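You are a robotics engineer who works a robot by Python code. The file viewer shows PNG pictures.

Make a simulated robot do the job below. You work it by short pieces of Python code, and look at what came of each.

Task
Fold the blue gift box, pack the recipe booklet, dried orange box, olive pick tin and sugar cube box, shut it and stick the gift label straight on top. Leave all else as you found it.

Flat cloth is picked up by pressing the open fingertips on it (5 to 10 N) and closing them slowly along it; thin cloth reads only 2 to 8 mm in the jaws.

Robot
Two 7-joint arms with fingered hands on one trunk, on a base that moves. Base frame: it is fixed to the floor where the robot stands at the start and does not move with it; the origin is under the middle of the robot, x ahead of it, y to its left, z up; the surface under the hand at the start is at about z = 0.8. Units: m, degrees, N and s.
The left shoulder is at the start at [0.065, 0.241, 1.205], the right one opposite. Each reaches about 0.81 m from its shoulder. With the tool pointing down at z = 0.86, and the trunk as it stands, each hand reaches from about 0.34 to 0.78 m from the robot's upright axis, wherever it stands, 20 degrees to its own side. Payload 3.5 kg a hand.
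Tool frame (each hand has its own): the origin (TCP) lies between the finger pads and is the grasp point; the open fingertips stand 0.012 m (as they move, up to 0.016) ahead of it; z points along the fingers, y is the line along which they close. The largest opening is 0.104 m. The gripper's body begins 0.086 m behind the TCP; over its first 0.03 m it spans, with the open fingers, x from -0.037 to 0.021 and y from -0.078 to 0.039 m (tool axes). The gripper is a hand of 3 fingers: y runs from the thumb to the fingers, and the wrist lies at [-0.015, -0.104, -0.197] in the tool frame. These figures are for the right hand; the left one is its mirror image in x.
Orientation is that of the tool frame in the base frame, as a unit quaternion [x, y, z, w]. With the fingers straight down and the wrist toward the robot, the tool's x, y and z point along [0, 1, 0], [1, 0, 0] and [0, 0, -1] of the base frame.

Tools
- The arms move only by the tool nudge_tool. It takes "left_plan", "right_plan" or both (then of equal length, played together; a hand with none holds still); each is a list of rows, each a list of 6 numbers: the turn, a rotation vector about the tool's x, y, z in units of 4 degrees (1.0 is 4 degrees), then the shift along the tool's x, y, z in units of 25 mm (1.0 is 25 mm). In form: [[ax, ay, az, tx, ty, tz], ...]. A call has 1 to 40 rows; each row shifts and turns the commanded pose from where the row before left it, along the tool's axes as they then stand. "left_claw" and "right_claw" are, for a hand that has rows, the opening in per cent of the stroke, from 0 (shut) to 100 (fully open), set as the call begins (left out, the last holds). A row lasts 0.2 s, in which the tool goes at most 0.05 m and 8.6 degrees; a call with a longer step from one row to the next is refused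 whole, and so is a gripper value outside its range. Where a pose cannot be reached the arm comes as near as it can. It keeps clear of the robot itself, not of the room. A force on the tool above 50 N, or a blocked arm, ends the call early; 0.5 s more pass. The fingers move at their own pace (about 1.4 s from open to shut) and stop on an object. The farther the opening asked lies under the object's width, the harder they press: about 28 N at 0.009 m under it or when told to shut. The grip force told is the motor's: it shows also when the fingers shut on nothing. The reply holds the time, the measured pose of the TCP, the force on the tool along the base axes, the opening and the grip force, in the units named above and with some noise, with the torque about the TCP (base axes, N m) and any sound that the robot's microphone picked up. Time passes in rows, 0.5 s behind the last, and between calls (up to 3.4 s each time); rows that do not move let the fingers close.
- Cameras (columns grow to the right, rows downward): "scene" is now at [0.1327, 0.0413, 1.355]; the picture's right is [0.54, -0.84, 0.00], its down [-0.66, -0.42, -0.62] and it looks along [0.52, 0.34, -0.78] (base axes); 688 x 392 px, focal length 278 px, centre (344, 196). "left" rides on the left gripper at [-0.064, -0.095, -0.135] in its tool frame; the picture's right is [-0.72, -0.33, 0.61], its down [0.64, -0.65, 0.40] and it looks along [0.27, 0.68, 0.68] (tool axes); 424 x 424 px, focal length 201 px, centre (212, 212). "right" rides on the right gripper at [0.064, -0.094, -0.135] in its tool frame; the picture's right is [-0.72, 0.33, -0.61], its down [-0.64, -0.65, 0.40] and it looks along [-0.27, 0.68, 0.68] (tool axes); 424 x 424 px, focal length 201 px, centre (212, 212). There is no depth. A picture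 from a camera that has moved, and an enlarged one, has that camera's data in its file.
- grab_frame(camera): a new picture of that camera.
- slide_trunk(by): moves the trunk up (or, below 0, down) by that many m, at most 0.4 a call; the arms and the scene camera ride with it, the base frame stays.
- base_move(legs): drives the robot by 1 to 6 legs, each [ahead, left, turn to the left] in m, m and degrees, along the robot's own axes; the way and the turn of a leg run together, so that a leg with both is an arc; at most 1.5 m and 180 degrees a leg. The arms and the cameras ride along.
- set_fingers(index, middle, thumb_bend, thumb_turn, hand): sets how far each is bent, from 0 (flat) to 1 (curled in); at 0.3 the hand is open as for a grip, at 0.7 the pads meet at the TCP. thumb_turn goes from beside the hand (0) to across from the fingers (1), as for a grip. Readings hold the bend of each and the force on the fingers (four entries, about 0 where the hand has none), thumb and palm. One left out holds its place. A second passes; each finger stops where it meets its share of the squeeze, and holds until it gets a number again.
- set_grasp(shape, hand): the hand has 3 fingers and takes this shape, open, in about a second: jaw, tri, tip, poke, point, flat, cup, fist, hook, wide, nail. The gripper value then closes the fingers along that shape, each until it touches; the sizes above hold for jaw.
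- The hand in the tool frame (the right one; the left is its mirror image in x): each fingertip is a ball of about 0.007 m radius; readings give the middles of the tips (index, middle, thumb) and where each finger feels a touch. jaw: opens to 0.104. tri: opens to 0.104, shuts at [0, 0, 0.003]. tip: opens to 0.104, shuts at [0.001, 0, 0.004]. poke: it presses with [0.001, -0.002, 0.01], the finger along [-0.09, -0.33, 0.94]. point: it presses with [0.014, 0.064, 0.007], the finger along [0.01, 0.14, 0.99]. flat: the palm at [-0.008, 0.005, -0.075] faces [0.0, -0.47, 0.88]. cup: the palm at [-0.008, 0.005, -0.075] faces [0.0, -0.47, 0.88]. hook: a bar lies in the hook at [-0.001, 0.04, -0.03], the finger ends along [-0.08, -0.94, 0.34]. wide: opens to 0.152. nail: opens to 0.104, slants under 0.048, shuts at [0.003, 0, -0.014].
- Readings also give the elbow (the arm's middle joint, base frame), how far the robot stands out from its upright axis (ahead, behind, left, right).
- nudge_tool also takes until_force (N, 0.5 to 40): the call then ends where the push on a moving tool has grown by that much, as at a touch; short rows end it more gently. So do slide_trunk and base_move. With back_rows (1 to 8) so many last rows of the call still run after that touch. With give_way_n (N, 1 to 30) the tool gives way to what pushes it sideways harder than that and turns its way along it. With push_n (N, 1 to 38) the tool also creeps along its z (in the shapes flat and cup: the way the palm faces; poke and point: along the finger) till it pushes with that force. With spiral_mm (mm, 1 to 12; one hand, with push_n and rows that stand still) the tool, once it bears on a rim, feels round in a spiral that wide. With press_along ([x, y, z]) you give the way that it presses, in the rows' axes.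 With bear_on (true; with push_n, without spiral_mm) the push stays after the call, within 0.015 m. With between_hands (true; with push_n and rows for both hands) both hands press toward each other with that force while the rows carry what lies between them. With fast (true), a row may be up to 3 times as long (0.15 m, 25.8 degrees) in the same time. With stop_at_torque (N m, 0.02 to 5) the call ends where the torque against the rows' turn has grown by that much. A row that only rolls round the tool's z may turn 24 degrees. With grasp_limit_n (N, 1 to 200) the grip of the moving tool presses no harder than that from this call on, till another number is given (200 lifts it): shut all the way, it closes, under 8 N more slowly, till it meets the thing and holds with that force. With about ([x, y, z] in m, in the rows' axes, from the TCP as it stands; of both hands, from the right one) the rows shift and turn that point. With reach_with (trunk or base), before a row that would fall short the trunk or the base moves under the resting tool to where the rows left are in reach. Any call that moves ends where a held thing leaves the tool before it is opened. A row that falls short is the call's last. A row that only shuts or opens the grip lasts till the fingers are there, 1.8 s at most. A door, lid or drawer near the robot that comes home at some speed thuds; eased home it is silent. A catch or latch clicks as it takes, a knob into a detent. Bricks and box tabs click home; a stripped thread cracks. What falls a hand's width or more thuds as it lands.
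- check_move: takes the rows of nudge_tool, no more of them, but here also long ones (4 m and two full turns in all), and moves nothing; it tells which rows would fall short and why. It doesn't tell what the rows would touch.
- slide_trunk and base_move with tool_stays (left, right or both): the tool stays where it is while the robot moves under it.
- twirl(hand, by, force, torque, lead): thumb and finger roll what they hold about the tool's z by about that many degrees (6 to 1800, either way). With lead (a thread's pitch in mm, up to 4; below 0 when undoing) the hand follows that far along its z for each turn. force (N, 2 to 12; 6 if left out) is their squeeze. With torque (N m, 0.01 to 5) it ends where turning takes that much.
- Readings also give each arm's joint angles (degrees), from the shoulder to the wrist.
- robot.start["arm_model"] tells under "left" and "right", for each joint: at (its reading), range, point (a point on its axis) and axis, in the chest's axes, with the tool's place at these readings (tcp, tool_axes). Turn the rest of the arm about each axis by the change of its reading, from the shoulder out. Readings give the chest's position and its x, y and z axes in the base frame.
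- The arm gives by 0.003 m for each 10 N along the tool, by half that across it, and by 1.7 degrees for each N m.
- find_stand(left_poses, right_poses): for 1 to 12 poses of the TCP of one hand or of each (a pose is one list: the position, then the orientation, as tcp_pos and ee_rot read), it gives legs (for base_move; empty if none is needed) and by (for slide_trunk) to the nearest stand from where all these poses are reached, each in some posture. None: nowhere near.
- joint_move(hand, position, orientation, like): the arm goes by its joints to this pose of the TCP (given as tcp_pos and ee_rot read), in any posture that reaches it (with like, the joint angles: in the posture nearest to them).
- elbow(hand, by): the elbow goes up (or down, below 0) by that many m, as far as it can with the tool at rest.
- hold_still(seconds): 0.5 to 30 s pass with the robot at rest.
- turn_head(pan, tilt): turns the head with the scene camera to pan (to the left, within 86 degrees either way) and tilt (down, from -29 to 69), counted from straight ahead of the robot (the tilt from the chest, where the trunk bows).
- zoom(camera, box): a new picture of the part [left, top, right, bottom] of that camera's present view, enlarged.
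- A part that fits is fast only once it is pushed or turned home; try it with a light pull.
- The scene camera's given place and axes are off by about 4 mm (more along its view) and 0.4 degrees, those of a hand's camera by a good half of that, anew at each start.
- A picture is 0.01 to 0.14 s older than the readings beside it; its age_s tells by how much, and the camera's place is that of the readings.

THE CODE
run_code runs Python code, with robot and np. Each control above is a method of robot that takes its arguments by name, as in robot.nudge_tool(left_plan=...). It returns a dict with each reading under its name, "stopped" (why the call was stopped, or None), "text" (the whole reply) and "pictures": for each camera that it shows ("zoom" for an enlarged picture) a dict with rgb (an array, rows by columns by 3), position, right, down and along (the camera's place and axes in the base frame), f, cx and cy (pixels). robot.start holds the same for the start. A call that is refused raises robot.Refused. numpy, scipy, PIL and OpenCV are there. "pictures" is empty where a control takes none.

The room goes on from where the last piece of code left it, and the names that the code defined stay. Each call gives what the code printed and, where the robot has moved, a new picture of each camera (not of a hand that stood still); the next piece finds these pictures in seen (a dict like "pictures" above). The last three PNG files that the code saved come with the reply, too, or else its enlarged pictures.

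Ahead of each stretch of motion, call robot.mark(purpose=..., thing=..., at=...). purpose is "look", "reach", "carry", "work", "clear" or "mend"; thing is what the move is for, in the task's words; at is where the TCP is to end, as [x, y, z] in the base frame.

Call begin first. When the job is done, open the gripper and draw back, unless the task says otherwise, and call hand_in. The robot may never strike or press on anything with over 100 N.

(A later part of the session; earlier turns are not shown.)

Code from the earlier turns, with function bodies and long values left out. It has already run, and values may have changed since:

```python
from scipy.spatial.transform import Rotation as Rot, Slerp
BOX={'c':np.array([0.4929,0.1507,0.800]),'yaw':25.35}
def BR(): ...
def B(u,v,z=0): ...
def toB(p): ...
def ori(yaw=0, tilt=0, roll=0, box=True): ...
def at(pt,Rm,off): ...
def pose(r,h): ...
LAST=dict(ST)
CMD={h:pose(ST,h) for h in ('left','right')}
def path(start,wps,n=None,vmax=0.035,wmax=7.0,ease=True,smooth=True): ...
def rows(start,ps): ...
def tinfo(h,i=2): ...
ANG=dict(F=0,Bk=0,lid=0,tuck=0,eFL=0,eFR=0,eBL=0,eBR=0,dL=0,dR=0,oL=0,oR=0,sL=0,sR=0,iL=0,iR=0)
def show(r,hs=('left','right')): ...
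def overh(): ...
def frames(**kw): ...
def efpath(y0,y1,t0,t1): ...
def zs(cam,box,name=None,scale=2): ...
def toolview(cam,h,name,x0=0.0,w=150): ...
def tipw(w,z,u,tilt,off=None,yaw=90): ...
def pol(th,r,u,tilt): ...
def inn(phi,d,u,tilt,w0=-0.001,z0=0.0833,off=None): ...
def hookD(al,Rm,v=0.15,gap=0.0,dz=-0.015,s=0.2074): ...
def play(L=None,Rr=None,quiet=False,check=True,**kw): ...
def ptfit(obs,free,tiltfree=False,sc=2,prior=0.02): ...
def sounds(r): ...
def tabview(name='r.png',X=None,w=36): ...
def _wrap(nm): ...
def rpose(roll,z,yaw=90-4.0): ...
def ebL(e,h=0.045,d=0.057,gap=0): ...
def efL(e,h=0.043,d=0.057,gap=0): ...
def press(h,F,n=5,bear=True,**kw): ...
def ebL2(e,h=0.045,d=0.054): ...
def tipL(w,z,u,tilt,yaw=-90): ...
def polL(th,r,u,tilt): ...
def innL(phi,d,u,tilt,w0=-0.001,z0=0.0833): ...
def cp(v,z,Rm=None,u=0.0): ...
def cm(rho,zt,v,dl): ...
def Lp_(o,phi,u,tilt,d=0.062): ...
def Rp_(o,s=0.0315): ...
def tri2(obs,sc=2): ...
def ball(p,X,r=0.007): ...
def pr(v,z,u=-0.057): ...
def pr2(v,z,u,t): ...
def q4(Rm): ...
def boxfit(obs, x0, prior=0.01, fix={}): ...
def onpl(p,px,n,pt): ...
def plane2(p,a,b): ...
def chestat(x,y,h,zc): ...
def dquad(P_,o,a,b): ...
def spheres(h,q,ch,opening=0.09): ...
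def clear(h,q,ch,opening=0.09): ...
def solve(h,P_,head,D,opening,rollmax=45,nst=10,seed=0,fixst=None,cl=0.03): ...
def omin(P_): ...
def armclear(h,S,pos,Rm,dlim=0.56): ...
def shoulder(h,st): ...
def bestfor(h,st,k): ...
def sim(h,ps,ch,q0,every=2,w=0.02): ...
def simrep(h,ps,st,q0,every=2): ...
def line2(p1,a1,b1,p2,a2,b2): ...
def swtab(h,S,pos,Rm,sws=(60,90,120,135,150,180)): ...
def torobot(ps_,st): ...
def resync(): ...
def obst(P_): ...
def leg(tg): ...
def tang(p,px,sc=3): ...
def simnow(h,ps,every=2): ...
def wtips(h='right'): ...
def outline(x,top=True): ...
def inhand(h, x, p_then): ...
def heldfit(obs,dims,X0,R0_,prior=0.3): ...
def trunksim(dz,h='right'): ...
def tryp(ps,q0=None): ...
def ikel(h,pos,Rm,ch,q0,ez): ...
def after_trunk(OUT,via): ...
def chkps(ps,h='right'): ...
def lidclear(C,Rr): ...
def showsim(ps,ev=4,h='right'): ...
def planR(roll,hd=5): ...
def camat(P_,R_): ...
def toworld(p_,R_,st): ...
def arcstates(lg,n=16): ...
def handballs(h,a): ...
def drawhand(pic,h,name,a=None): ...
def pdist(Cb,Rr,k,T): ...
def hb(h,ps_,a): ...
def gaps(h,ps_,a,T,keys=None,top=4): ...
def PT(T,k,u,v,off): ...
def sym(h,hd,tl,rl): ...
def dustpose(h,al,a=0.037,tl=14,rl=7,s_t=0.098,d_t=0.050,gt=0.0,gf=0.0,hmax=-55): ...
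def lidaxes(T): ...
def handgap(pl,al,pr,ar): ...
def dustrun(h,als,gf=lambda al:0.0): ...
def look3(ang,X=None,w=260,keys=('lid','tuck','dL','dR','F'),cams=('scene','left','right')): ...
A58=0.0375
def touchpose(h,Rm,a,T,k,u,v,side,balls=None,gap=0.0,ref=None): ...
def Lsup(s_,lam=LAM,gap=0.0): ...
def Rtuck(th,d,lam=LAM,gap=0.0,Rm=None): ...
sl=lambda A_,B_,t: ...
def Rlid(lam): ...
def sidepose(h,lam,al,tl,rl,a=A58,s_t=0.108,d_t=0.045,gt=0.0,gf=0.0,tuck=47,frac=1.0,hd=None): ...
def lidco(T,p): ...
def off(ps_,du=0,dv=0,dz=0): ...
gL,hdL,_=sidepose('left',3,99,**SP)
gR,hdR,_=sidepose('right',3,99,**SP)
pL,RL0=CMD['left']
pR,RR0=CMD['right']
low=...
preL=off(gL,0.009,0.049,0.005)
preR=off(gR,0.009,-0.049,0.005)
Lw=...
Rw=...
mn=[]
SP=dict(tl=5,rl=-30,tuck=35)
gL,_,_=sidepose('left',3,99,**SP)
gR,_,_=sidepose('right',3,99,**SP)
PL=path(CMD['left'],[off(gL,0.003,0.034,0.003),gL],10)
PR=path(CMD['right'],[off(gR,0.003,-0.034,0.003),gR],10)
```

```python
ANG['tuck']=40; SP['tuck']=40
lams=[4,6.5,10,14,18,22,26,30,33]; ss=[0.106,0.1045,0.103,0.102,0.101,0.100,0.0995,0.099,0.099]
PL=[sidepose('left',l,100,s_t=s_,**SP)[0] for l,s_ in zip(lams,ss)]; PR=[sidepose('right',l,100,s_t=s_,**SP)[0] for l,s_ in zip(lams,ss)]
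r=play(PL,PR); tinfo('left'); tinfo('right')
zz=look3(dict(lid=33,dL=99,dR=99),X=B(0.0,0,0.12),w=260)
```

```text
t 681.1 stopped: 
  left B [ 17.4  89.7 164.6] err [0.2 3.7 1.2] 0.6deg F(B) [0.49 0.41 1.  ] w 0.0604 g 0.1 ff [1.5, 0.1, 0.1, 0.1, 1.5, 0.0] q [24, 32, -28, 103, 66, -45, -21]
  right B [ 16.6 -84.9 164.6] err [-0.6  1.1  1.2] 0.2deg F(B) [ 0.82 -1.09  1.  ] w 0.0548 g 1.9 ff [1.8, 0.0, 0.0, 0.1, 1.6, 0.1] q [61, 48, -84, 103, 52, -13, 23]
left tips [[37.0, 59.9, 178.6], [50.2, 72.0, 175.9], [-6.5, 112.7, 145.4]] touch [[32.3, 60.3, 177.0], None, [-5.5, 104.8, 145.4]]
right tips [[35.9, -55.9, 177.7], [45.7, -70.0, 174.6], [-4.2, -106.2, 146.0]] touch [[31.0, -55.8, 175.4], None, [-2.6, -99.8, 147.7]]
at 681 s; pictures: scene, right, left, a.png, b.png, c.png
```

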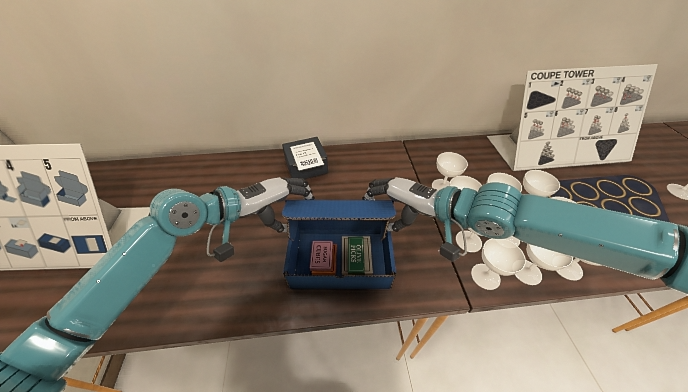

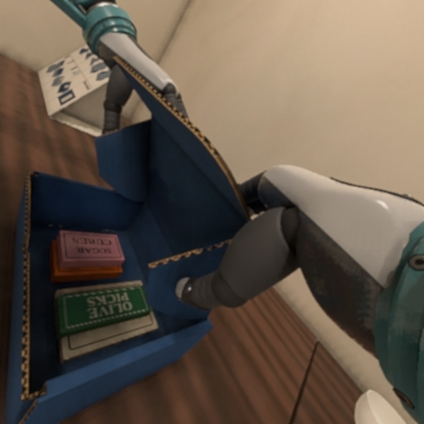

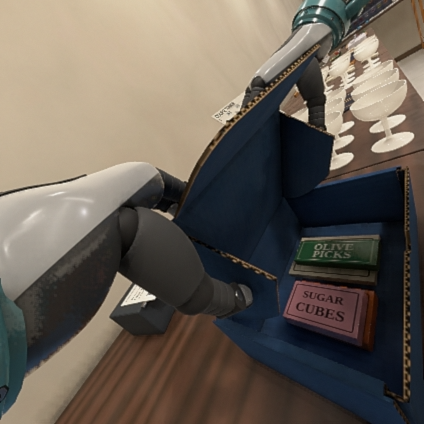

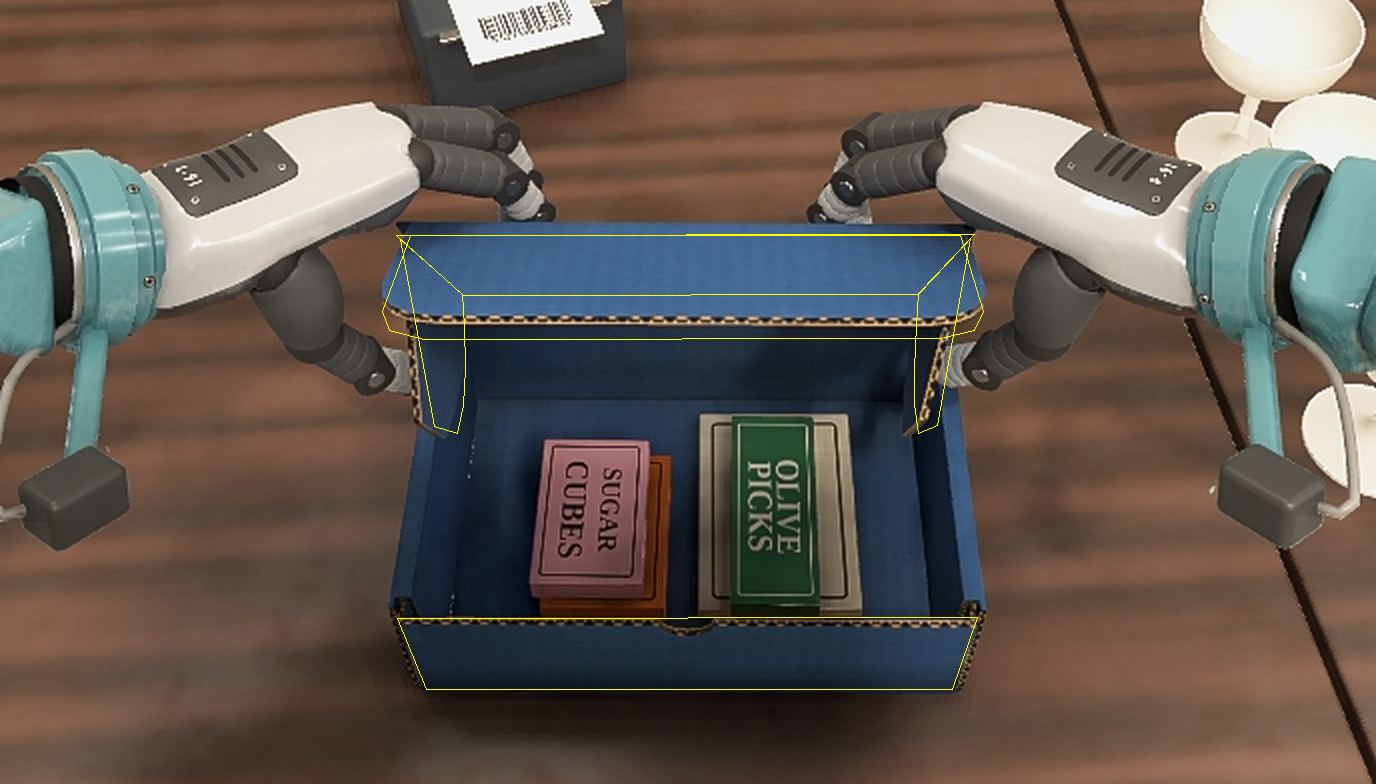

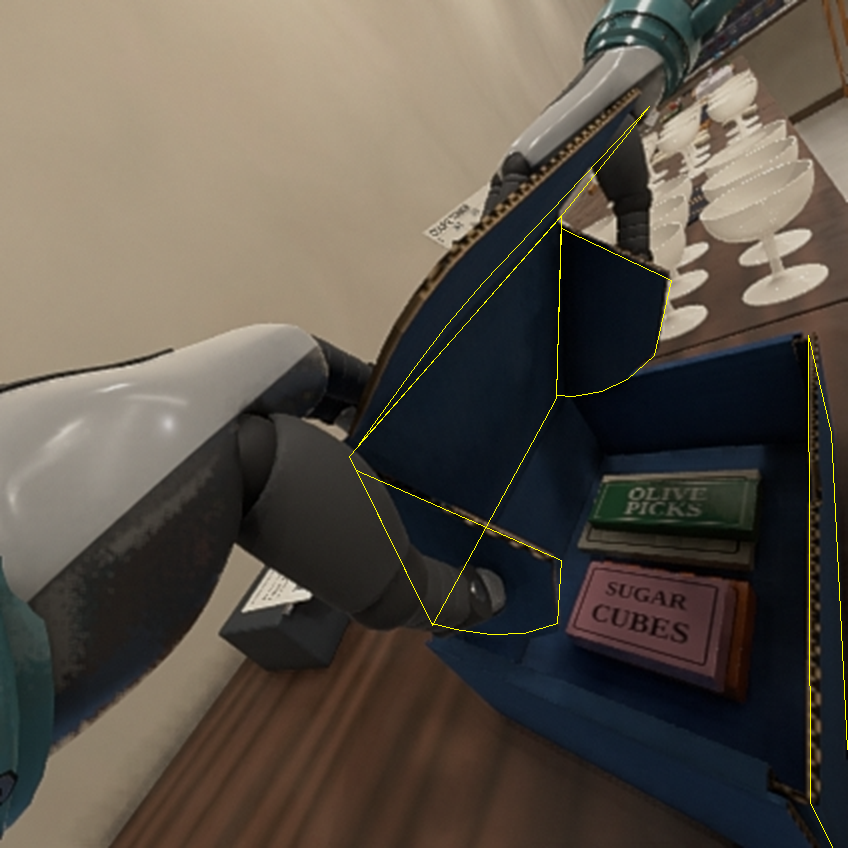

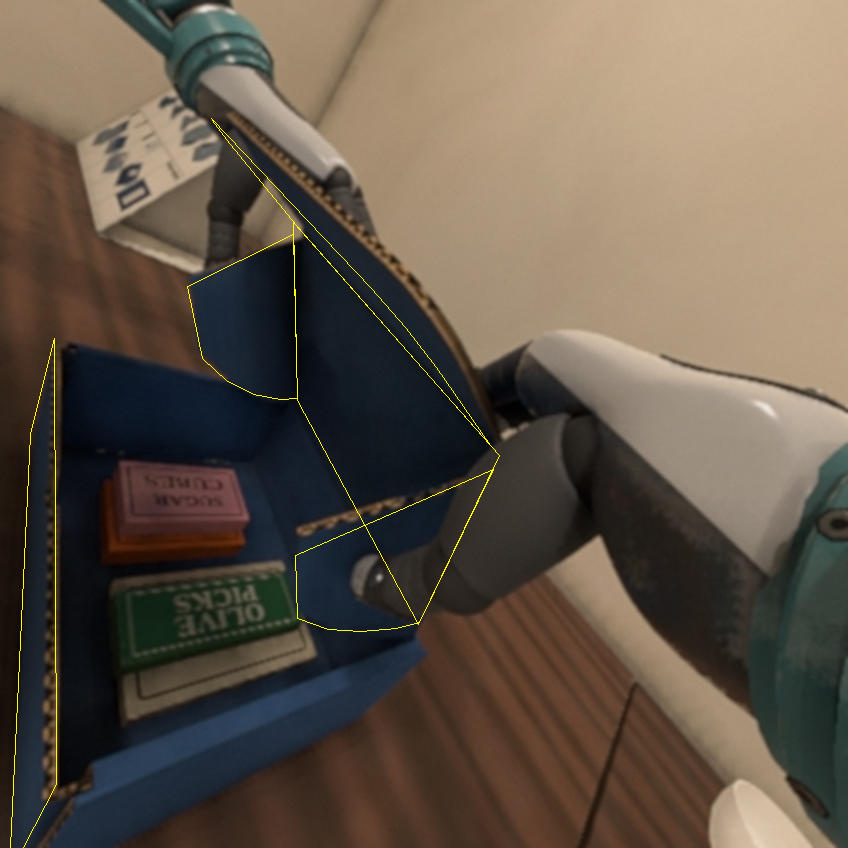

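```python
ANG['tuck']=37; SP['tuck']=37; ANG['dL']=89; ANG['dR']=89
lams=[35,38.5,42,45.5,49,52.5,56,59,61]; dv=[0,0,0.001,0.004,0.009,0.014,0.019,0.022,0.023]
PL=[off(sidepose('left',l,100,s_t=0.099,**SP)[0],0,d_) for l,d_ in zip(lams,dv)]; PR=[off(sidepose('right',l,100,s_t=0.099,**SP)[0],0,-d_) for l,d_ in zip(lams,dv)]
for l,a_ in zip(lams,PL): print(l,np.round(toB(a_[0]),3),gaps('left',a_,A58,frames(lid=l),top=3))
print(chkps(PL,'left'),chkps(PR,'right'))
showsim(PR,4,'right')
N,Cb,Rr=hb('right',PR[-1],A58); print([ (n,np.round(B(*c),3)) for n,c in zip(N,Cb) if n in('cam','wr','fl')])
```

```text
35 [0.014 0.086 0.161] [(np.float64(-7.5), 'dL', 't0', 'out'), (np.float64(-0.0), 'lid', 'i0', 'out'), (np.float64(14.1), 'tuck', 'i3', 'out')]
38.5 [0.01  0.086 0.157] [(np.float64(-7.5), 'dL', 't0', 'out'), (np.float64(-0.0), 'lid', 'i0', 'out'), (np.float64(14.1), 'tuck', 'i3', 'out')]
42 [0.005 0.087 0.152] [(np.float64(-7.5), 'dL', 't0', 'out'), (np.float64(-0.0), 'lid', 'i0', 'out'), (np.float64(14.1), 'tuck', 'i3', 'out')]
45.5 [0.001 0.09  0.147] [(np.float64(-4.8), 'dL', 't0', 'out'), (np.float64(0.0), 'lid', 'i0', 'out'), (np.float64(14.1), 'tuck', 'i3', 'out')]
49 [-0.003  0.095  0.142] [(np.float64(-0.0), 'lid', 'i0', 'out'), (np.float64(0.2), 'dL', 't0', 'out'), (np.float64(14.1), 'tuck', 'i3', 'out')]
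52.5 [-0.007  0.1    0.137] [(np.float64(-0.0), 'lid', 'i0', 'out'), (np.float64(5.2), 'dL', 't0', 'out'), (np.float64(14.1), 'tuck', 'i3', 'out')]
56 [-0.01   0.105  0.131] [(np.float64(-0.0), 'lid', 'i0', 'out'), (np.float64(10.2), 'dL', 't0', 'out'), (np.float64(14.1), 'tuck', 'i3', 'out')]
59 [-0.013  0.108  0.126] [(np.float64(-0.0), 'lid', 'i0', 'out'), (np.float64(11.3), 'oL', 't0', 'out'), (np.float64(13.2), 'dL', 't0', 'out')]
61 [-0.014  0.109  0.123] [(np.float64(0.0), 'lid', 'i0', 'out'), (np.float64(9.2), 'oL', 't0', 'out'), (np.float64(14.2), 'dL', 't0', 'out')]
every row is in reach every row is in reach
    [ 0.49 -0.2   0.96] [ 57  49 -80 104  47 -13  23] [ 0.22 -0.57  1.15] [ 0.39 -0.36  1.08] 0 16 hand
    [ 0.47 -0.21  0.94] [ 33  48 -61 107  25  -8  20] [ 0.16 -0.57  1.1 ] [ 0.35 -0.37  1.04] 0 15 fing
    [ 0.46 -0.22  0.92] [ 18  45 -50 104  16   4  11] [ 0.12 -0.56  1.07] [ 0.32 -0.38  0.99] 0 21 fing
worst (np.float64(0.014), 'fing', 5)
[('fl', array([ 0.355, -0.339,  0.978])), ('wr', array([ 0.32 , -0.38 ,  0.991])), ('cam', array([ 0.302, -0.297,  0.937]))]
at 681 s; pictures: scene
```

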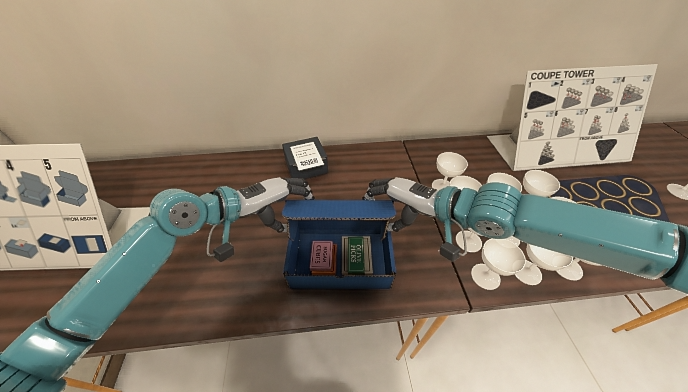

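```python
def lowp(h,l,d_):
    sg=1 if h=='left' else -1; p_,R_=off(sidepose(h,l,100,s_t=0.099,**SP)[0],0,sg*d_)
    if l<=45: return (p_,R_)
    R2=sidepose(h,45+0.3*(l-45),100,s_t=0.099,**SP)[0][1]; i0=handballs(h,A58)[1][0]
    return at(p_+R_@i0,R2,i0)
PL=[lowp('left',l,d_) for l,d_ in zip(lams,dv)]; PR=[lowp('right',l,d_) for l,d_ in zip(lams,dv)]
for l,a_ in list(zip(lams,PL))[4:]: print(l,np.round(toB(a_[0]),3),gaps('left',a_,A58,frames(lid=l),top=3))
r=play(PL,PR,left_claw=62,right_claw=62); tinfo('left'); tinfo('right')
zz=look3(dict(lid=59),X=B(0.0,0,0.10),w=260)
```

```text
49 [-0.004  0.095  0.143] [(np.float64(-0.0), 'lid', 'i0', 'out'), (np.float64(0.2), 'dL', 't0', 'out'), (np.float64(16.4), 'tuck', 'i3', 'out')]
52.5 [-0.009  0.1    0.138] [(np.float64(-0.0), 'lid', 'i0', 'out'), (np.float64(5.2), 'dL', 't0', 'out'), (np.float64(18.4), 'tuck', 'i3', 'out')]
56 [-0.013  0.105  0.133] [(np.float64(-0.0), 'lid', 'i0', 'out'), (np.float64(10.2), 'dL', 't0', 'out'), (np.float64(18.5), 'oL', 't0', 'out')]
59 [-0.016  0.108  0.129] [(np.float64(-0.0), 'lid', 'i0', 'out'), (np.float64(13.2), 'dL', 't0', 'out'), (np.float64(15.3), 'oL', 't0', 'out')]
61 [-0.018  0.109  0.126] [(np.float64(0.0), 'lid', 'i0', 'out'), (np.float64(13.1), 'oL', 't0', 'out'), (np.float64(14.2), 'dL', 't0', 'out')]
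t 683.4 stopped: 
  left B [-17.  111.  126.1] err [1.1 2.  0.5] 0.5deg F(B) [ 1.01 -0.69  1.7 ] w 0.0642 g 0.1 ff [1.9, 0.0, 0.0, 0.1, 0.0, 0.0] q [9, 38, -29, 106, 80, -22, -51]
  right B [ -17.3 -108.1  125.4] err [ 0.8  0.9 -0.2] 0.2deg F(B) [ 1.4  -0.28  2.7 ] w 0.0643 g 0.0 ff [2.4, 0.0, 0.0, 0.0, 0.0, 0.0] q [28, 49, -59, 107, 21, -5, 20]
left tips [[-2.4, 80.5, 146.3], [11.8, 91.7, 147.7], [-34.9, 135.0, 100.4]] touch [[-5.8, 79.8, 142.9], None, None]
right tips [[-0.3, -74.9, 148.5], [10.0, -90.9, 145.4], [-35.1, -132.1, 99.2]] touch [[-3.6, -76.3, 144.9], None, None]
at 683 s; pictures: scene, right, left, a.png, b.png, c.png
```

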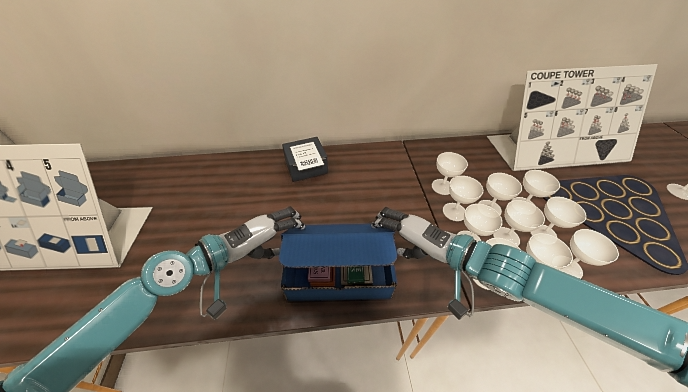

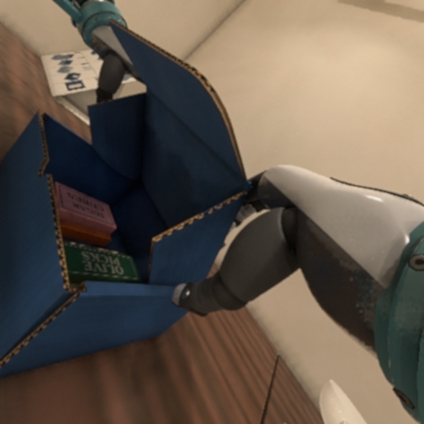

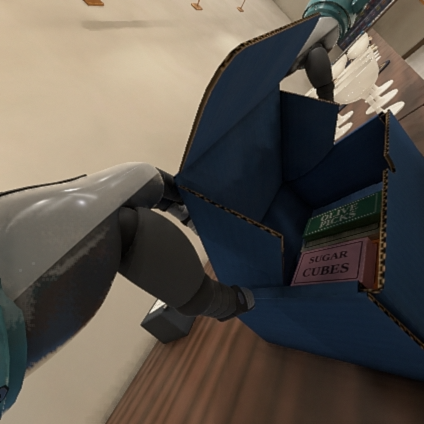

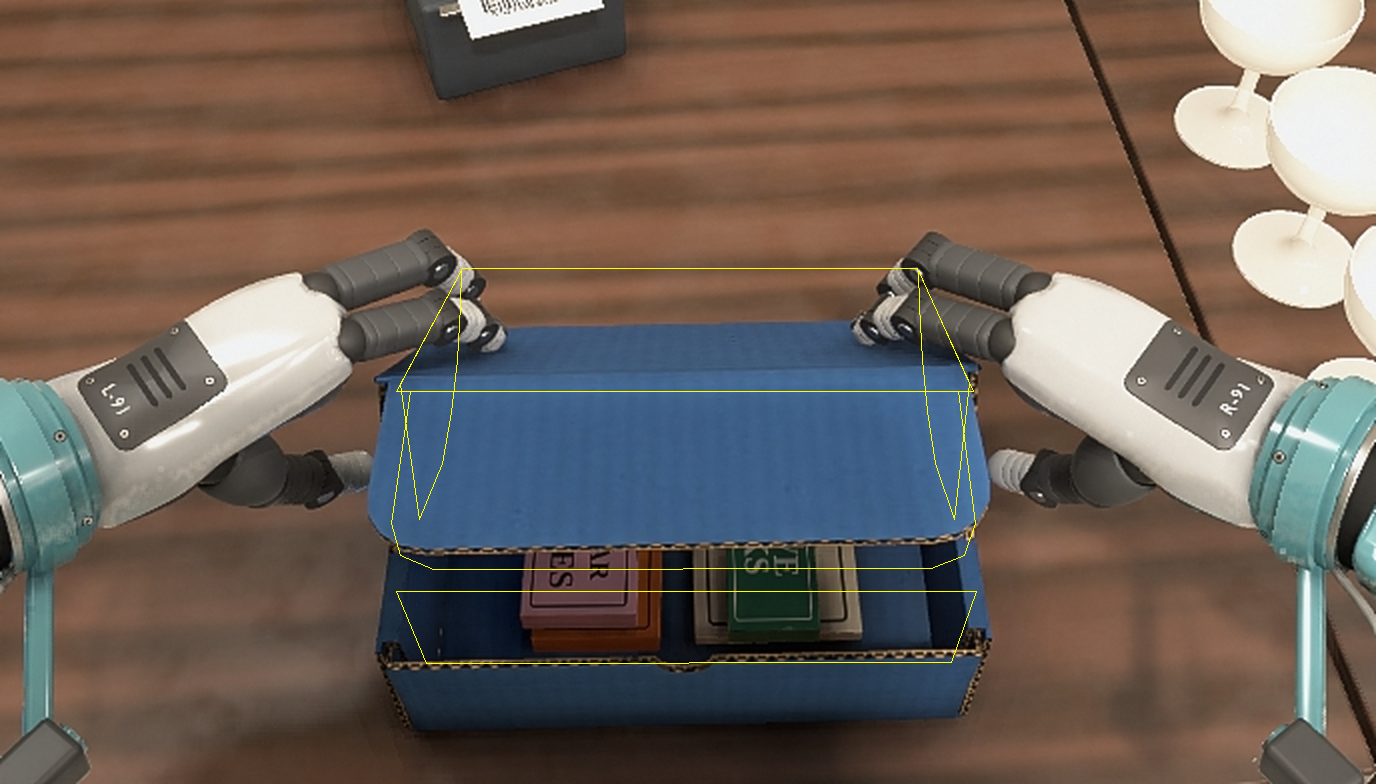

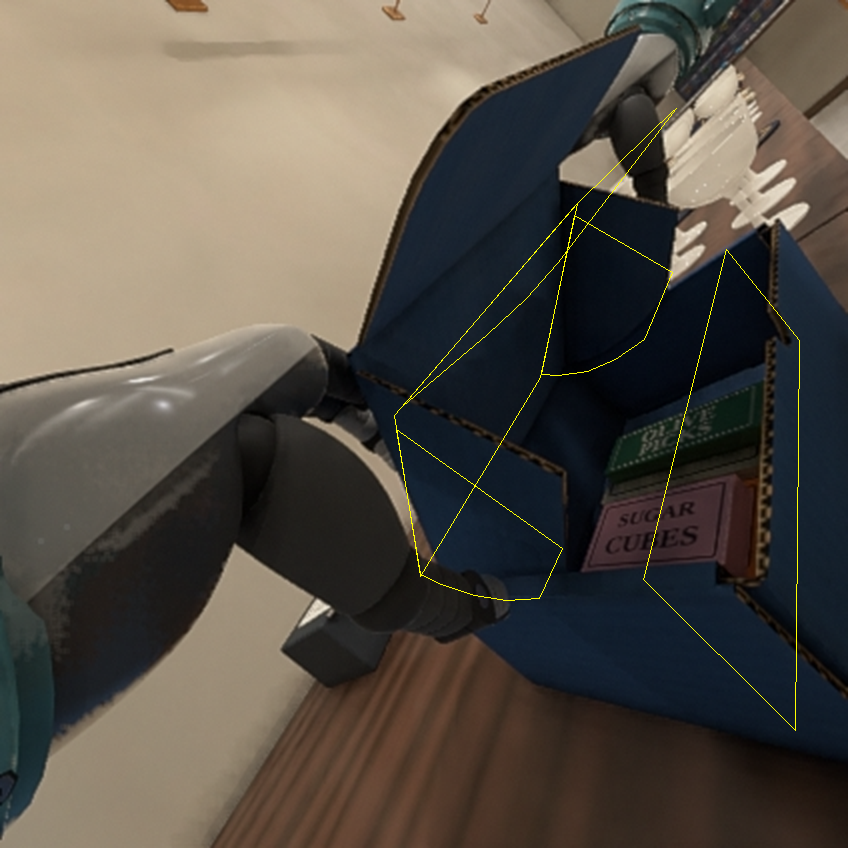

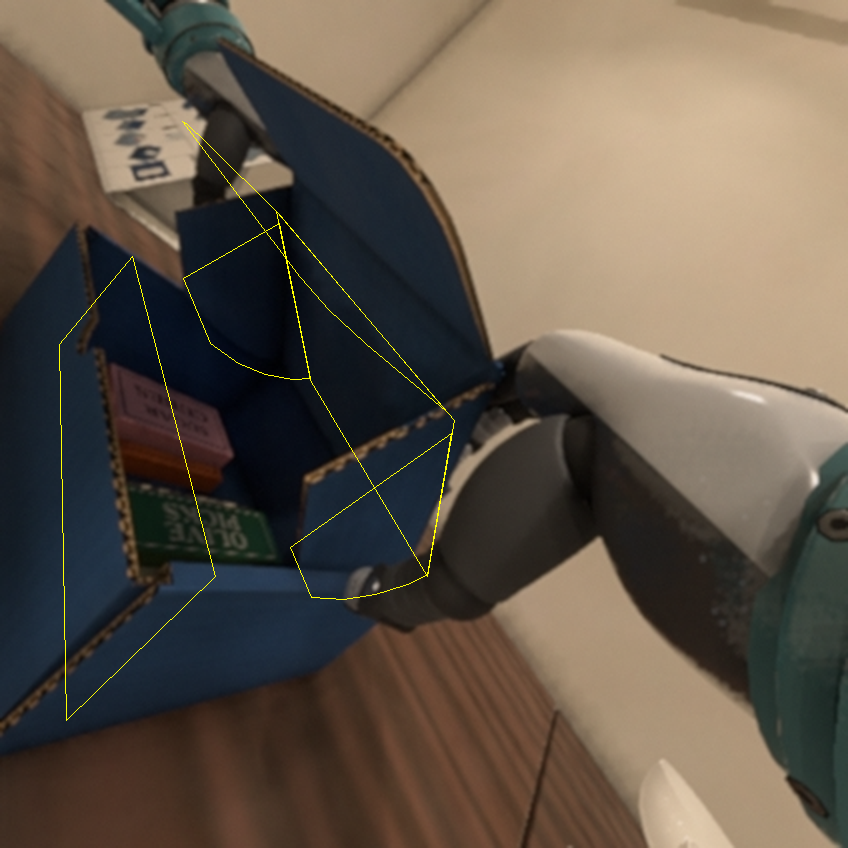

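```python
zs_,zl_,zr_=zz
BOX['c'][0]-=0.035; ANG['lid']=45; ANG['tuck']=37
obs=[(zs_,'F',-.156,.1164,0,(384,664)),(zs_,'F',-.156,-.1164,0,(984,654)),(zs_,'F',-.078,.1164,0.0015,(413,731)),(zs_,'F',-.078,-.1164,0.0015,(963,717)),
(zs_,'lid',.3085,.1083,0.0015,(376,379)),(zs_,'lid',.3085,-.1083,0.0015,(979,365)),(zs_,'tuck',.379,0,0,(680,545)),
(zl_,'dL',.275,.178,0,(565,472)),(zl_,'dR',.275,-.178,0,(677,209)),(zl_,'lid',.3085,.1083,0,(353,353)),(zl_,'F',-.156,-.1164,0,(775,226)),(zl_,'F',-.156,.1164,0,(758,583)),
(zr_,'dR',.275,-.178,0,(305,478)),(zr_,'dL',.275,.178,0,(177,212)),(zr_,'F',-.156,.1164,0,(82,229)),(zr_,'F',-.156,-.1164,0,(135,577))]
ptfit(obs,['x','y','yaw','lid','tuck'])
ptfit(obs,['x','y','yaw','lid','tuck'],tiltfree=True)
ptfit(obs[:12],['x','y','yaw','lid','tuck'])
T=frames()
for h in('left','right'): print(h,[lidco(T,B(*c)) for c in hb(h,pose(LAST,h),0.0395)[1][[0,5,10]]],gaps(h,pose(LAST,h),0.0395,T,top=3))
zz=look3({},X=B(0.0,0,0.10),w=260,keys=('lid','tuck','dL','dR','F','sL','sR'))
```

```text
{'x': 450.0, 'y': -110.2, 'yaw': 0.5, 'lid': 47.6, 'tuck': 40.7} res [2, 1, 0, -3, 3, 4, -5, 5, 2, -2, 0, 0, 1, 0, -5, 13, -3, 11, -1, 7, -2, -8, 0, -7, -1, 8, -2, 8, -5, -10, -3, -6]
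{'x': 453.4, 'y': -110.9, 'yaw': 0.3, 'lid': 46.8, 'tuck': 37.6, 'roll': -0.2, 'pitch': -2.3, 'dz': 1.8} res [3, 1, 0, -1, 6, -3, -6, -1, 0, 0, 2, 2, 0, 0, -7, 10, -3, 7, -4, 0, 0, -7, 2, -2, 1, 4, -1, 6, -6, -7, -6, -2]
{'x': 449.6, 'y': -110.1, 'yaw': 0.4, 'lid': 47.7, 'tuck': 39.6} res [1, 1, -1, -1, 3, 4, -6, 7, 1, -1, 0, 2, 0, 0, -4, 14, -2, 10, -1, 8, 0, -9, 1, -6]
left [array([84.8, 77.7,  7.9]), array([76.5, 88.4, 18.1]), array([ 74.2, 133.4, -48.8])] [(np.float64(-0.6), 'lid', 'i0', 'out'), (np.float64(11.7), 'dL', 'i3', 'in'), (np.float64(13.3), 'oL', 't0', 'out')]
right [array([ 86.9, -80. ,   4.6]), array([ 78.9, -91.1,  14.7]), array([  77.6, -134.7,  -53.3])] [(np.float64(-3.9), 'lid', 'i0', 'out'), (np.float64(7.6), 'dR', 'i3', 'in'), (np.float64(11.9), 'tuck', 'i4', 'out')]
at 683 s; pictures: a.png, b.png, c.png
```

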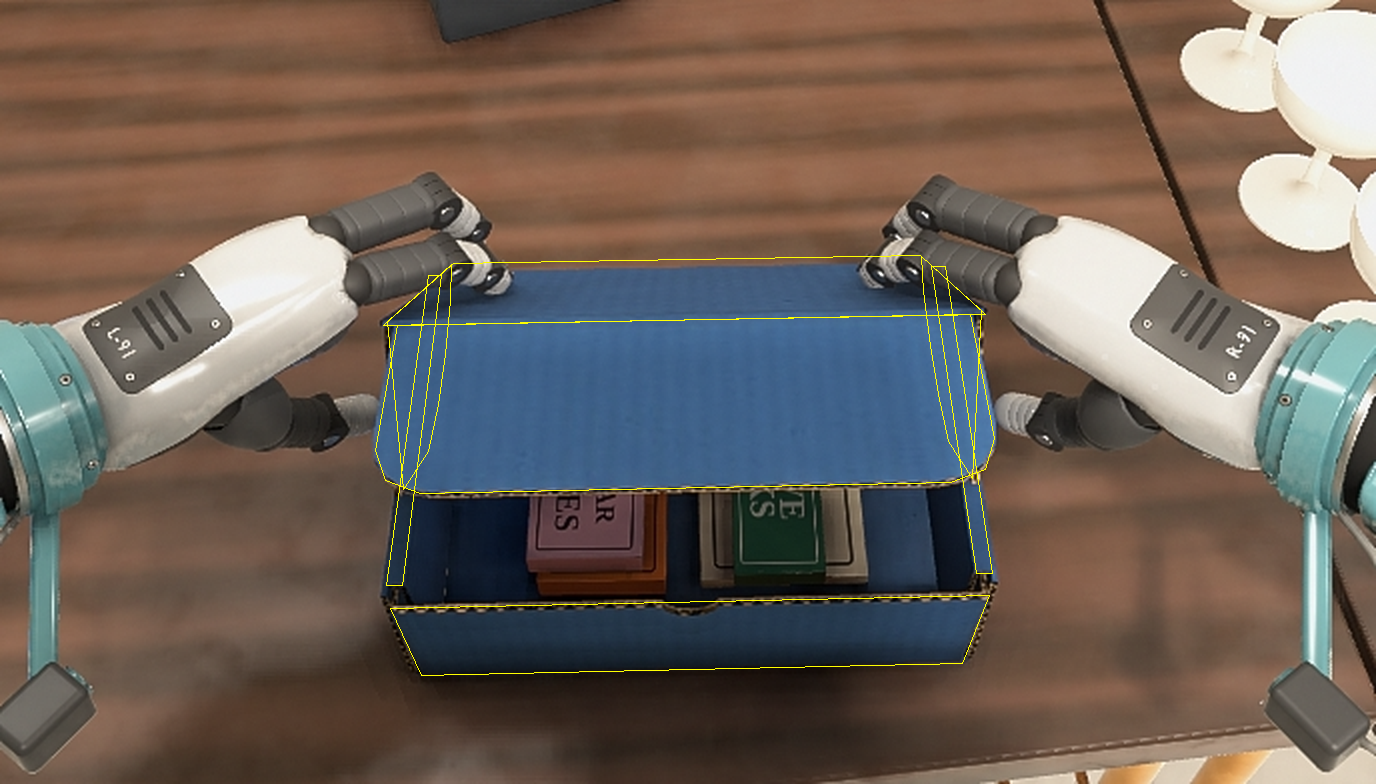

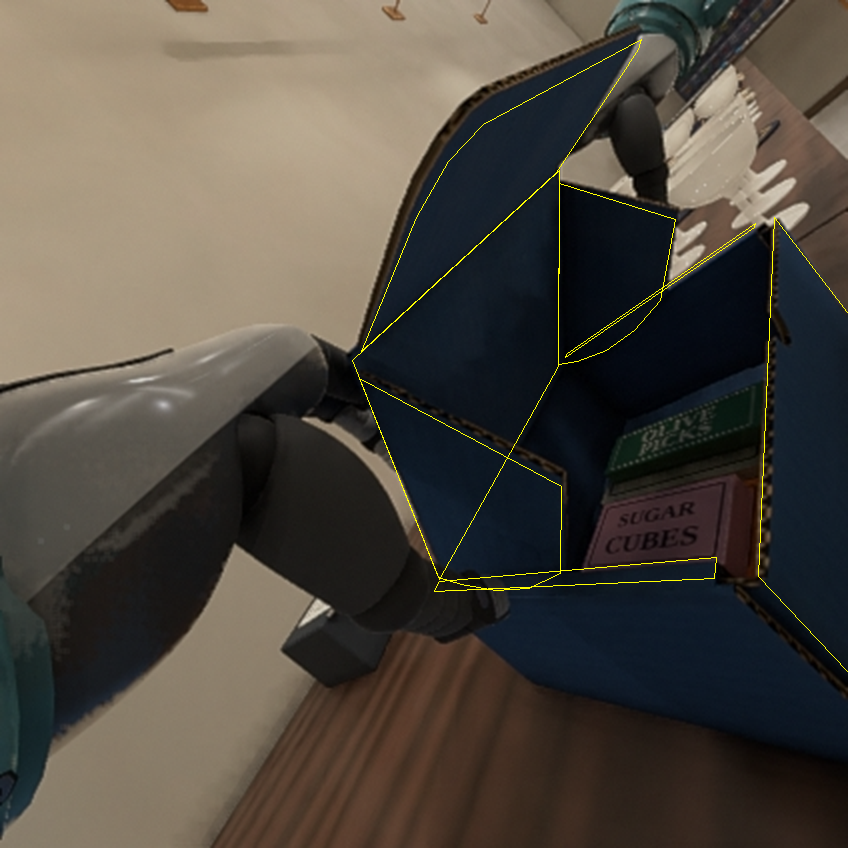

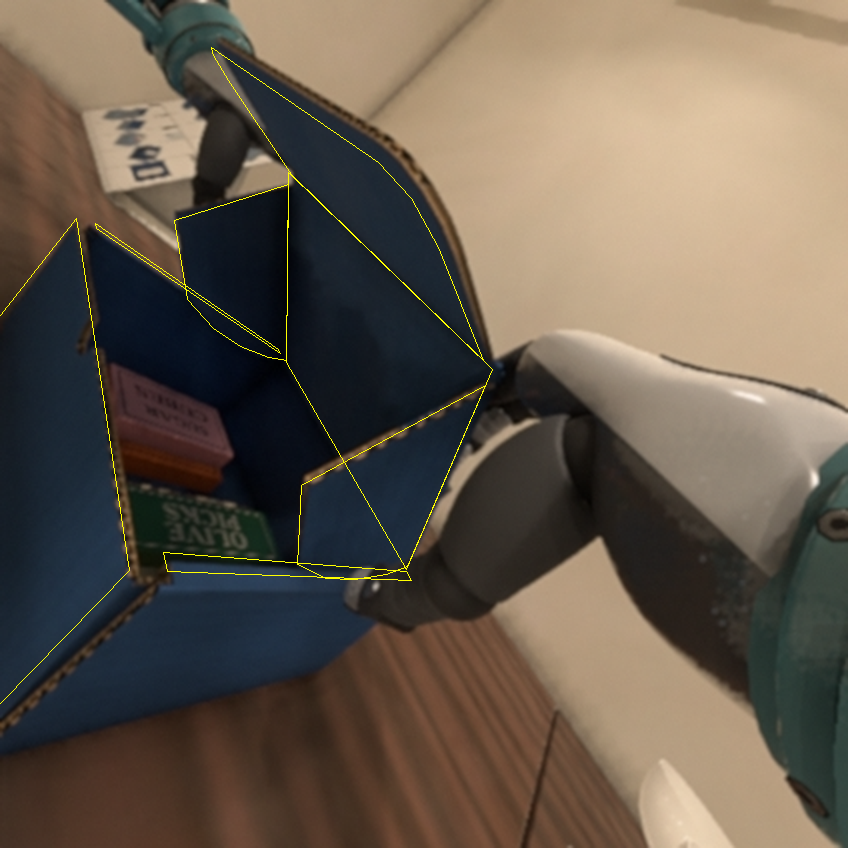

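```python
obs2=obs[:12]+[(zs_,'lid',.156,.0,0.0015,(683,323))]
ptfit(obs2,['x','y','yaw','lid','tuck','Bk','F'])
T=frames(); print('phi',180-ANG['Bk']-ANG['lid'],'hinge',np.round(toB(PT(T,'lid',.156,0,0)),4),'Ftop',np.round(toB(PT(T,'F',-.156,0,0)),4))
A62=0.0395
for h in('left','right'): print(h,[lidco(T,B(*c)) for c in hb(h,pose(LAST,h),A62)[1][[0,5,10]]],[lidco(T,p) for p in (np.array(LAST[h+'_fingertips'])@pose(LAST,h)[1].T+pose(LAST,h)[0])])
print(LAST['left_fingertips'],LAST['right_fingertips'])
print(np.round(BR().T@CMD['right'][1],2))
```

```text
{'x': 452.0, 'y': -110.0, 'yaw': 0.5, 'lid': 40.5, 'tuck': 40.3, 'Bk': 92.3, 'F': 85.5} res [1, 1, -1, -2, 3, -1, -6, 1, -1, 0, 2, 3, 0, 0, -2, 2, 1, 0, -5, -2, -1, -8, 0, -6, -2, -1]
phi 47.16307294644291 hinge [ 0.0748 -0.      0.0804] Ftop [-0.0841 -0.      0.0803]
left [array([81.3, 77.6,  9.4]), array([73.3, 88.3, 19.9]), array([ 69.1, 133.4, -46.9])] [array([82.2, 77.8,  8.3]), array([73.4, 88.6, 19.8]), array([ 69.8, 133. , -45.9])]
right [array([ 83.4, -80.1,   6. ]), array([ 75.7, -91.3,  16.3]), array([  72.6, -134.7,  -51.7])] [array([ 84.7, -77.6,   8.8]), array([ 75.6, -93.9,  14. ]), array([  73. , -134.1,  -51.1])]
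[[-0.007, 0.0386, 0.0034], [0.0111, 0.0392, 0.0038], [0.0, -0.0394, 0.0023]] [[0.0065, 0.0433, 0.0033], [-0.0114, 0.0361, 0.0035], [0.0003, -0.0396, 0.0028]]
[[-0.75  0.49  0.45]
 [ 0.66  0.63  0.42]
 [-0.08  0.61 -0.79]]
at 683 s; pictures: none, as the robot has not moved
```

```python
def LT(phi,th): return frames(lid=180-ANG['Bk']-phi,tuck=th)
def Rt2(phi,th,d,rl,v=0.028,gap=0.0):
    return touchpose('right',ori(86.5,1,rl),A62,LT(phi,th),'tuck',.3085+d,v,1,gap=gap,balls=('i0','t0','m0','t1','i1'))
PHI0=180-ANG['Bk']-ANG['lid']; T00=frames()
i0L=handballs('left',A62)[1][0]; Lc=CMD['left']; 
Lloc=np.linalg.inv(T00['lid'])@np.r_[toB(Lc[0]+Lc[1]@i0L),1]
def Lhold(phi,ds=0.0,frac=0.0):
    T=LT(phi,40); q=Lloc.copy(); q[0]+=ds
    Rm=BR()@Rot.from_euler('y',-(PHI0-phi)*frac,degrees=True).as_matrix()@BR().T@Lc[1]
    return at(B(*(T['lid']@q)[:3]),Rm,i0L)
hov=Rt2(PHI0,40,0.044,-12,gap=0.010); pR,RR0=CMD['right']
Rw=[off(CMD['right'],0.008,-0.008,0.045),(B(0.005,-0.118,0.225),sl(RR0,hov[1],0.45)),(B(-0.03,-0.065,0.240),sl(RR0,hov[1],0.85)),off(hov,0.006,-0.02,0.014),hov]
PR=path(CMD['right'],Rw,17)
for i,b_ in enumerate(PR): print(i,np.round(toB(b_[0]),3),gaps('right',b_,A62,T00,top=1),round(handgap(Lc,A62,b_,A62)*1000))
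seq=[(PHI0,42,.044,-12),(PHI0-.5,52,.044,-14),(PHI0-1.5,62,.043,-16),(PHI0-3,72,.043,-19),(PHI0-5,82,.042,-22),(40,91,.042,-25),(37,99,.041,-28),(34,104,.041,-30),(31,107,.040,-32),(28,108,.039,-33),(25,106,.037,-34),(22,103,.035,-35)]
PR2=[Rt2(*s_) for s_ in seq]; PL2=[Lhold(s_[0]) for s_ in seq]
for s_,a_,b_ in zip(seq,PL2,PR2):
    T=LT(*s_[:2]); print(np.round(s_[:2]),'tip',np.round(toB(PT(T,'tuck',.379,0,0))[[0,2]],3),'R',np.round(toB(b_[0]),3),gaps('right',b_,A62,T,keys=['F','lid','tuck'],top=3)[1:],'L',gaps('left',a_,A62,T,top=3)[1:],round(handgap(a_,A62,b_,A62)*1000))
print(chkps(PR+PR2,'right'),chkps(PL2,'left'))
showsim(PR+PR2,4,'right')
```

```text
0 [ 0.008 -0.114  0.137] [(np.float64(6.6), 'lid', 'i0', 'out')] 145
1 [ 0.012 -0.118  0.157] [(np.float64(23.2), 'lid', 'i0', 'out')] 152
2 [ 0.013 -0.119  0.175] [(np.float64(26.8), 'dR', 't0', 'out')] 156
3 [ 0.012 -0.119  0.19 ] [(np.float64(29.4), 'dR', 't0', 'out')] 157
4 [ 0.011 -0.119  0.203] [(np.float64(32.5), 'dR', 't0', 'out')] 158
5 [ 0.009 -0.119  0.214] [(np.float64(36.8), 'dR', 't0', 'out')] 160
6 [ 0.006 -0.118  0.222] [(np.float64(40.9), 'dR', 't0', 'out')] 161
7 [ 0.003 -0.116  0.228] [(np.float64(43.3), 'lid', 't0', 'out')] 159
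8 [-0.004 -0.107  0.233] [(np.float64(38.7), 'lid', 't0', 'out')] 151
9 [-0.013 -0.093  0.237] [(np.float64(32.3), 'lid', 't0', 'out')] 139
10 [-0.023 -0.077  0.239] [(np.float64(30.1), 'lid', 't0', 'out')] 126
11 [-0.033 -0.06   0.24 ] [(np.float64(30.2), 'tuck', 't0', 'out')] 114
12 [-0.043 -0.04   0.239] [(np.float64(29.5), 'tuck', 't0', 'out')] 100
13 [-0.053 -0.018  0.238] [(np.float64(28.0), 'tuck', 't0', 'out')] 85
14 [-0.062  0.004  0.235] [(np.float64(25.8), 'tuck', 't0', 'out')] 66
15 [-0.067  0.02   0.228] [(np.float64(17.7), 'tuck', 'i0', 'out')] 51
16 [-0.07   0.028  0.221] [(np.float64(10.2), 'tuck', 'i0', 'out')] 43
[47. 42.] tip [-0.099  0.199] R [-0.072  0.028  0.209] [(np.float64(25.6), 'lid', 'm0', 'in'), (np.float64(117.8), 'F', 'i0', 'in')] L [(np.float64(8.9), 'dL', 'i4', 'out'), (np.float64(10.9), 'tuck', 'i4', 'out')] 40
[47. 52.] tip [-0.1    0.185] R [-0.075  0.028  0.2  ] [(np.float64(24.4), 'lid', 'm0', 'in'), (np.float64(108.2), 'F', 'i0', 'in')] L [(np.float64(9.4), 'dL', 'i4', 'out'), (np.float64(11.3), 'oL', 't0', 'out')] 41
[46. 62.] tip [-0.099  0.17 ] R [-0.077  0.028  0.189] [(np.float64(22.9), 'lid', 'm0', 'in'), (np.float64(97.3), 'F', 'i0', 'in')] L [(np.float64(10.3), 'dL', 'i4', 'out'), (np.float64(10.7), 'oL', 't0', 'out')] 42
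[44. 72.] tip [-0.097  0.154] R [-0.079  0.028  0.179] [(np.float64(23.4), 'lid', 'm0', 'in'), (np.float64(87.0), 'F', 'i0', 'in')] L [(np.float64(9.6), 'oL', 't0', 'out'), (np.float64(11.8), 'dL', 'i4', 'out')] 42
[42. 82.] tip [-0.092  0.138] R [-0.081  0.028  0.169] [(np.float64(23.5), 'lid', 'm0', 'in'), (np.float64(75.9), 'F', 'i0', 'in')] L [(np.float64(8.3), 'oL', 't0', 'out'), (np.float64(13.3), 'iL', 't0', 'in')] 42
[40 91] tip [-0.086  0.124] R [-0.083  0.028  0.157] [(np.float64(23.7), 'lid', 'm1', 'in'), (np.float64(64.4), 'F', 'i0', 'in')] L [(np.float64(6.9), 'oL', 't0', 'out'), (np.float64(12.2), 'iL', 't0', 'in')] 44
[37 99] tip [-0.08  0.11] R [-0.083  0.028  0.145] [(np.float64(22.1), 'lid', 'm1', 'in'), (np.float64(52.1), 'F', 'i0', 'in')] L [(np.float64(5.3), 'oL', 't0', 'out'), (np.float64(11.1), 'iL', 't0', 'in')] 45
[ 34 104] tip [-0.076  0.099] R [-0.085  0.028  0.134] [(np.float64(21.6), 'lid', 'm1', 'in'), (np.float64(41.0), 'F', 'i0', 'in')] L [(np.float64(4.3), 'oL', 't0', 'out'), (np.float64(10.4), 'iL', 't0', 'in')] 48
[ 31 107] tip [-0.073  0.091] R [-0.086  0.028  0.125] [(np.float64(20.5), 'lid', 'm1', 'in'), (np.float64(32.0), 'F', 'i0', 'in')] L [(np.float64(4.1), 'oL', 't0', 'out'), (np.float64(10.3), 'iL', 't0', 'in')] 50
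[ 28 108] tip [-0.072  0.083] R [-0.087  0.028  0.117] [(np.float64(19.6), 'lid', 'm1', 'in'), (np.float64(24.2), 'F', 'i0', 'out')] L [(np.float64(4.1), 'oL', 't0', 'out'), (np.float64(10.3), 'iL', 't0', 'in')] 52
[ 25 106] tip [-0.074  0.075] R [-0.09   0.028  0.112] [(np.float64(18.1), 'lid', 'm1', 'in'), (np.float64(18.9), 'F', 'i0', 'out')] L [(np.float64(4.1), 'oL', 't0', 'out'), (np.float64(10.3), 'iL', 't0', 'in')] 53
[ 22 103] tip [-0.078  0.068] R [-0.093  0.028  0.106] [(np.float64(14.5), 'F', 'i0', 'out'), (np.float64(16.8), 'lid', 'm1', 'in')] L [(np.float64(4.1), 'oL', 't0', 'out'), (np.float64(10.3), 'iL', 't0', 'in')] 55
every row is in reach every row is in reach
    [ 0.46 -0.22  0.94] [ 30  51 -60 109  23  -5  21] [ 0.15 -0.58  1.1 ] [ 0.33 -0.38  1.03] 0 13 fing
    [ 0.46 -0.23  1.  ] [ 61  59 -82 116  44 -12  14] [ 0.19 -0.6   1.19] [ 0.36 -0.39  1.12] 0 41 thumb
    [ 0.45 -0.22  1.03] [ 81  55 -93 118  76 -27 -13] [ 0.23 -0.59  1.24] [ 0.38 -0.36  1.19] 0 58 thumb
    [ 0.41 -0.15  1.04] [ 84  40 -90 119  72 -46  -6] [ 0.29 -0.53  1.24] [ 0.37 -0.27  1.23] 0 62 thumb
    [ 0.38 -0.08  1.02] [ 81  26 -89 116  63 -53   3] [ 0.32 -0.47  1.22] [ 0.35 -0.19  1.22] 0 38 thumb
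    [ 0.37 -0.08  0.98] [ 72  26 -91 120  45 -55   6] [ 0.31 -0.47  1.18] [ 0.32 -0.19  1.17] 0 -4 thumb
    [ 0.37 -0.08  0.93] [ 60  26 -92 121  20 -57   7] [ 0.28 -0.47  1.12] [ 0.28 -0.19  1.11] 0 0 hand
    [ 0.36 -0.08  0.91] [ 51  26 -92 120   8 -57   5] [ 0.25 -0.46  1.09] [ 0.25 -0.19  1.08] 0 15 hand
worst (np.float64(-0.005), 'thumb', 21)
at 683 s; pictures: scene
```

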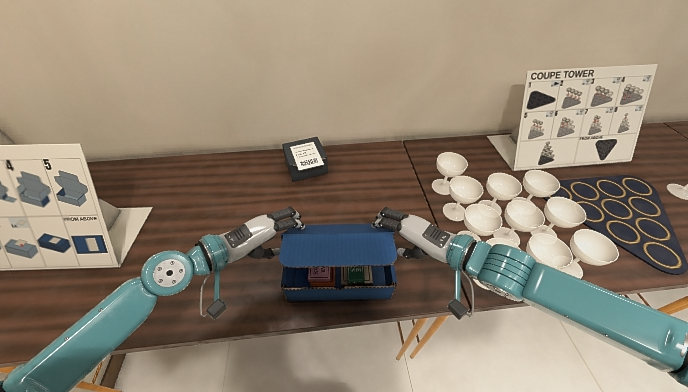

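```python
Rw=[off(CMD['right'],0.008,-0.006,0.045),(B(0.002,-0.110,0.218),sl(RR0,hov[1],0.45)),(B(-0.032,-0.06,0.234),sl(RR0,hov[1],0.85)),off(hov,0.006,-0.025,0.011),hov]
PR=path(CMD['right'],Rw,16)
print(min(gaps('right',b_,A62,LT(PHI0+3,36),top=1)[0] for b_ in PR[2:]))
robot.mark(purpose='reach',thing='tuck flap of the blue gift box',at=[float(x) for x in hov[0]])
r=play(None,PR); show(r,['left']); tinfo('left'); tinfo('right')
zz=look3({},X=B(0.0,0,0.10),w=260,keys=('lid','tuck','dL','dR','F','sL','sR'))
```

```text
(np.float64(-2.3), 'tuck', 'i0', 'out')
t 687.1 stopped: 
  right B [-68.4  28.3 222.5] err [1.2 0.3 1.6] 0.3deg F(B) [-0.2 -0.5 -0.7] w 0.064 g 0.0 ff [0.0, 0.0, 0.1, 0.0, 0.1, 0.0] q [99, 23, -109, 116, 65, -37, 14]
t 687.1 stopped: 
  left B [ 11.3 108.5 126.2] err [1.4 2.  0.6] 0.5deg F(B) [ 0.9  -0.11  1.2 ] w 0.0642 g 0.2 ff [1.7, 0.1, 0.0, 0.1, 0.1, 0.0] q [9, 38, -29, 106, 80, -22, -51]
left tips [[26.1, 78.3, 146.7], [39.8, 88.6, 147.8], [-6.0, 133.0, 100.5]] touch [[22.4, 77.6, 143.1], None, None]
right tips [[-70.9, 67.9, 218.1], [-54.6, 66.3, 222.2], [-70.6, -11.2, 219.0]] touch None
at 687 s; pictures: scene, right, a.png, b.png, c.png
```

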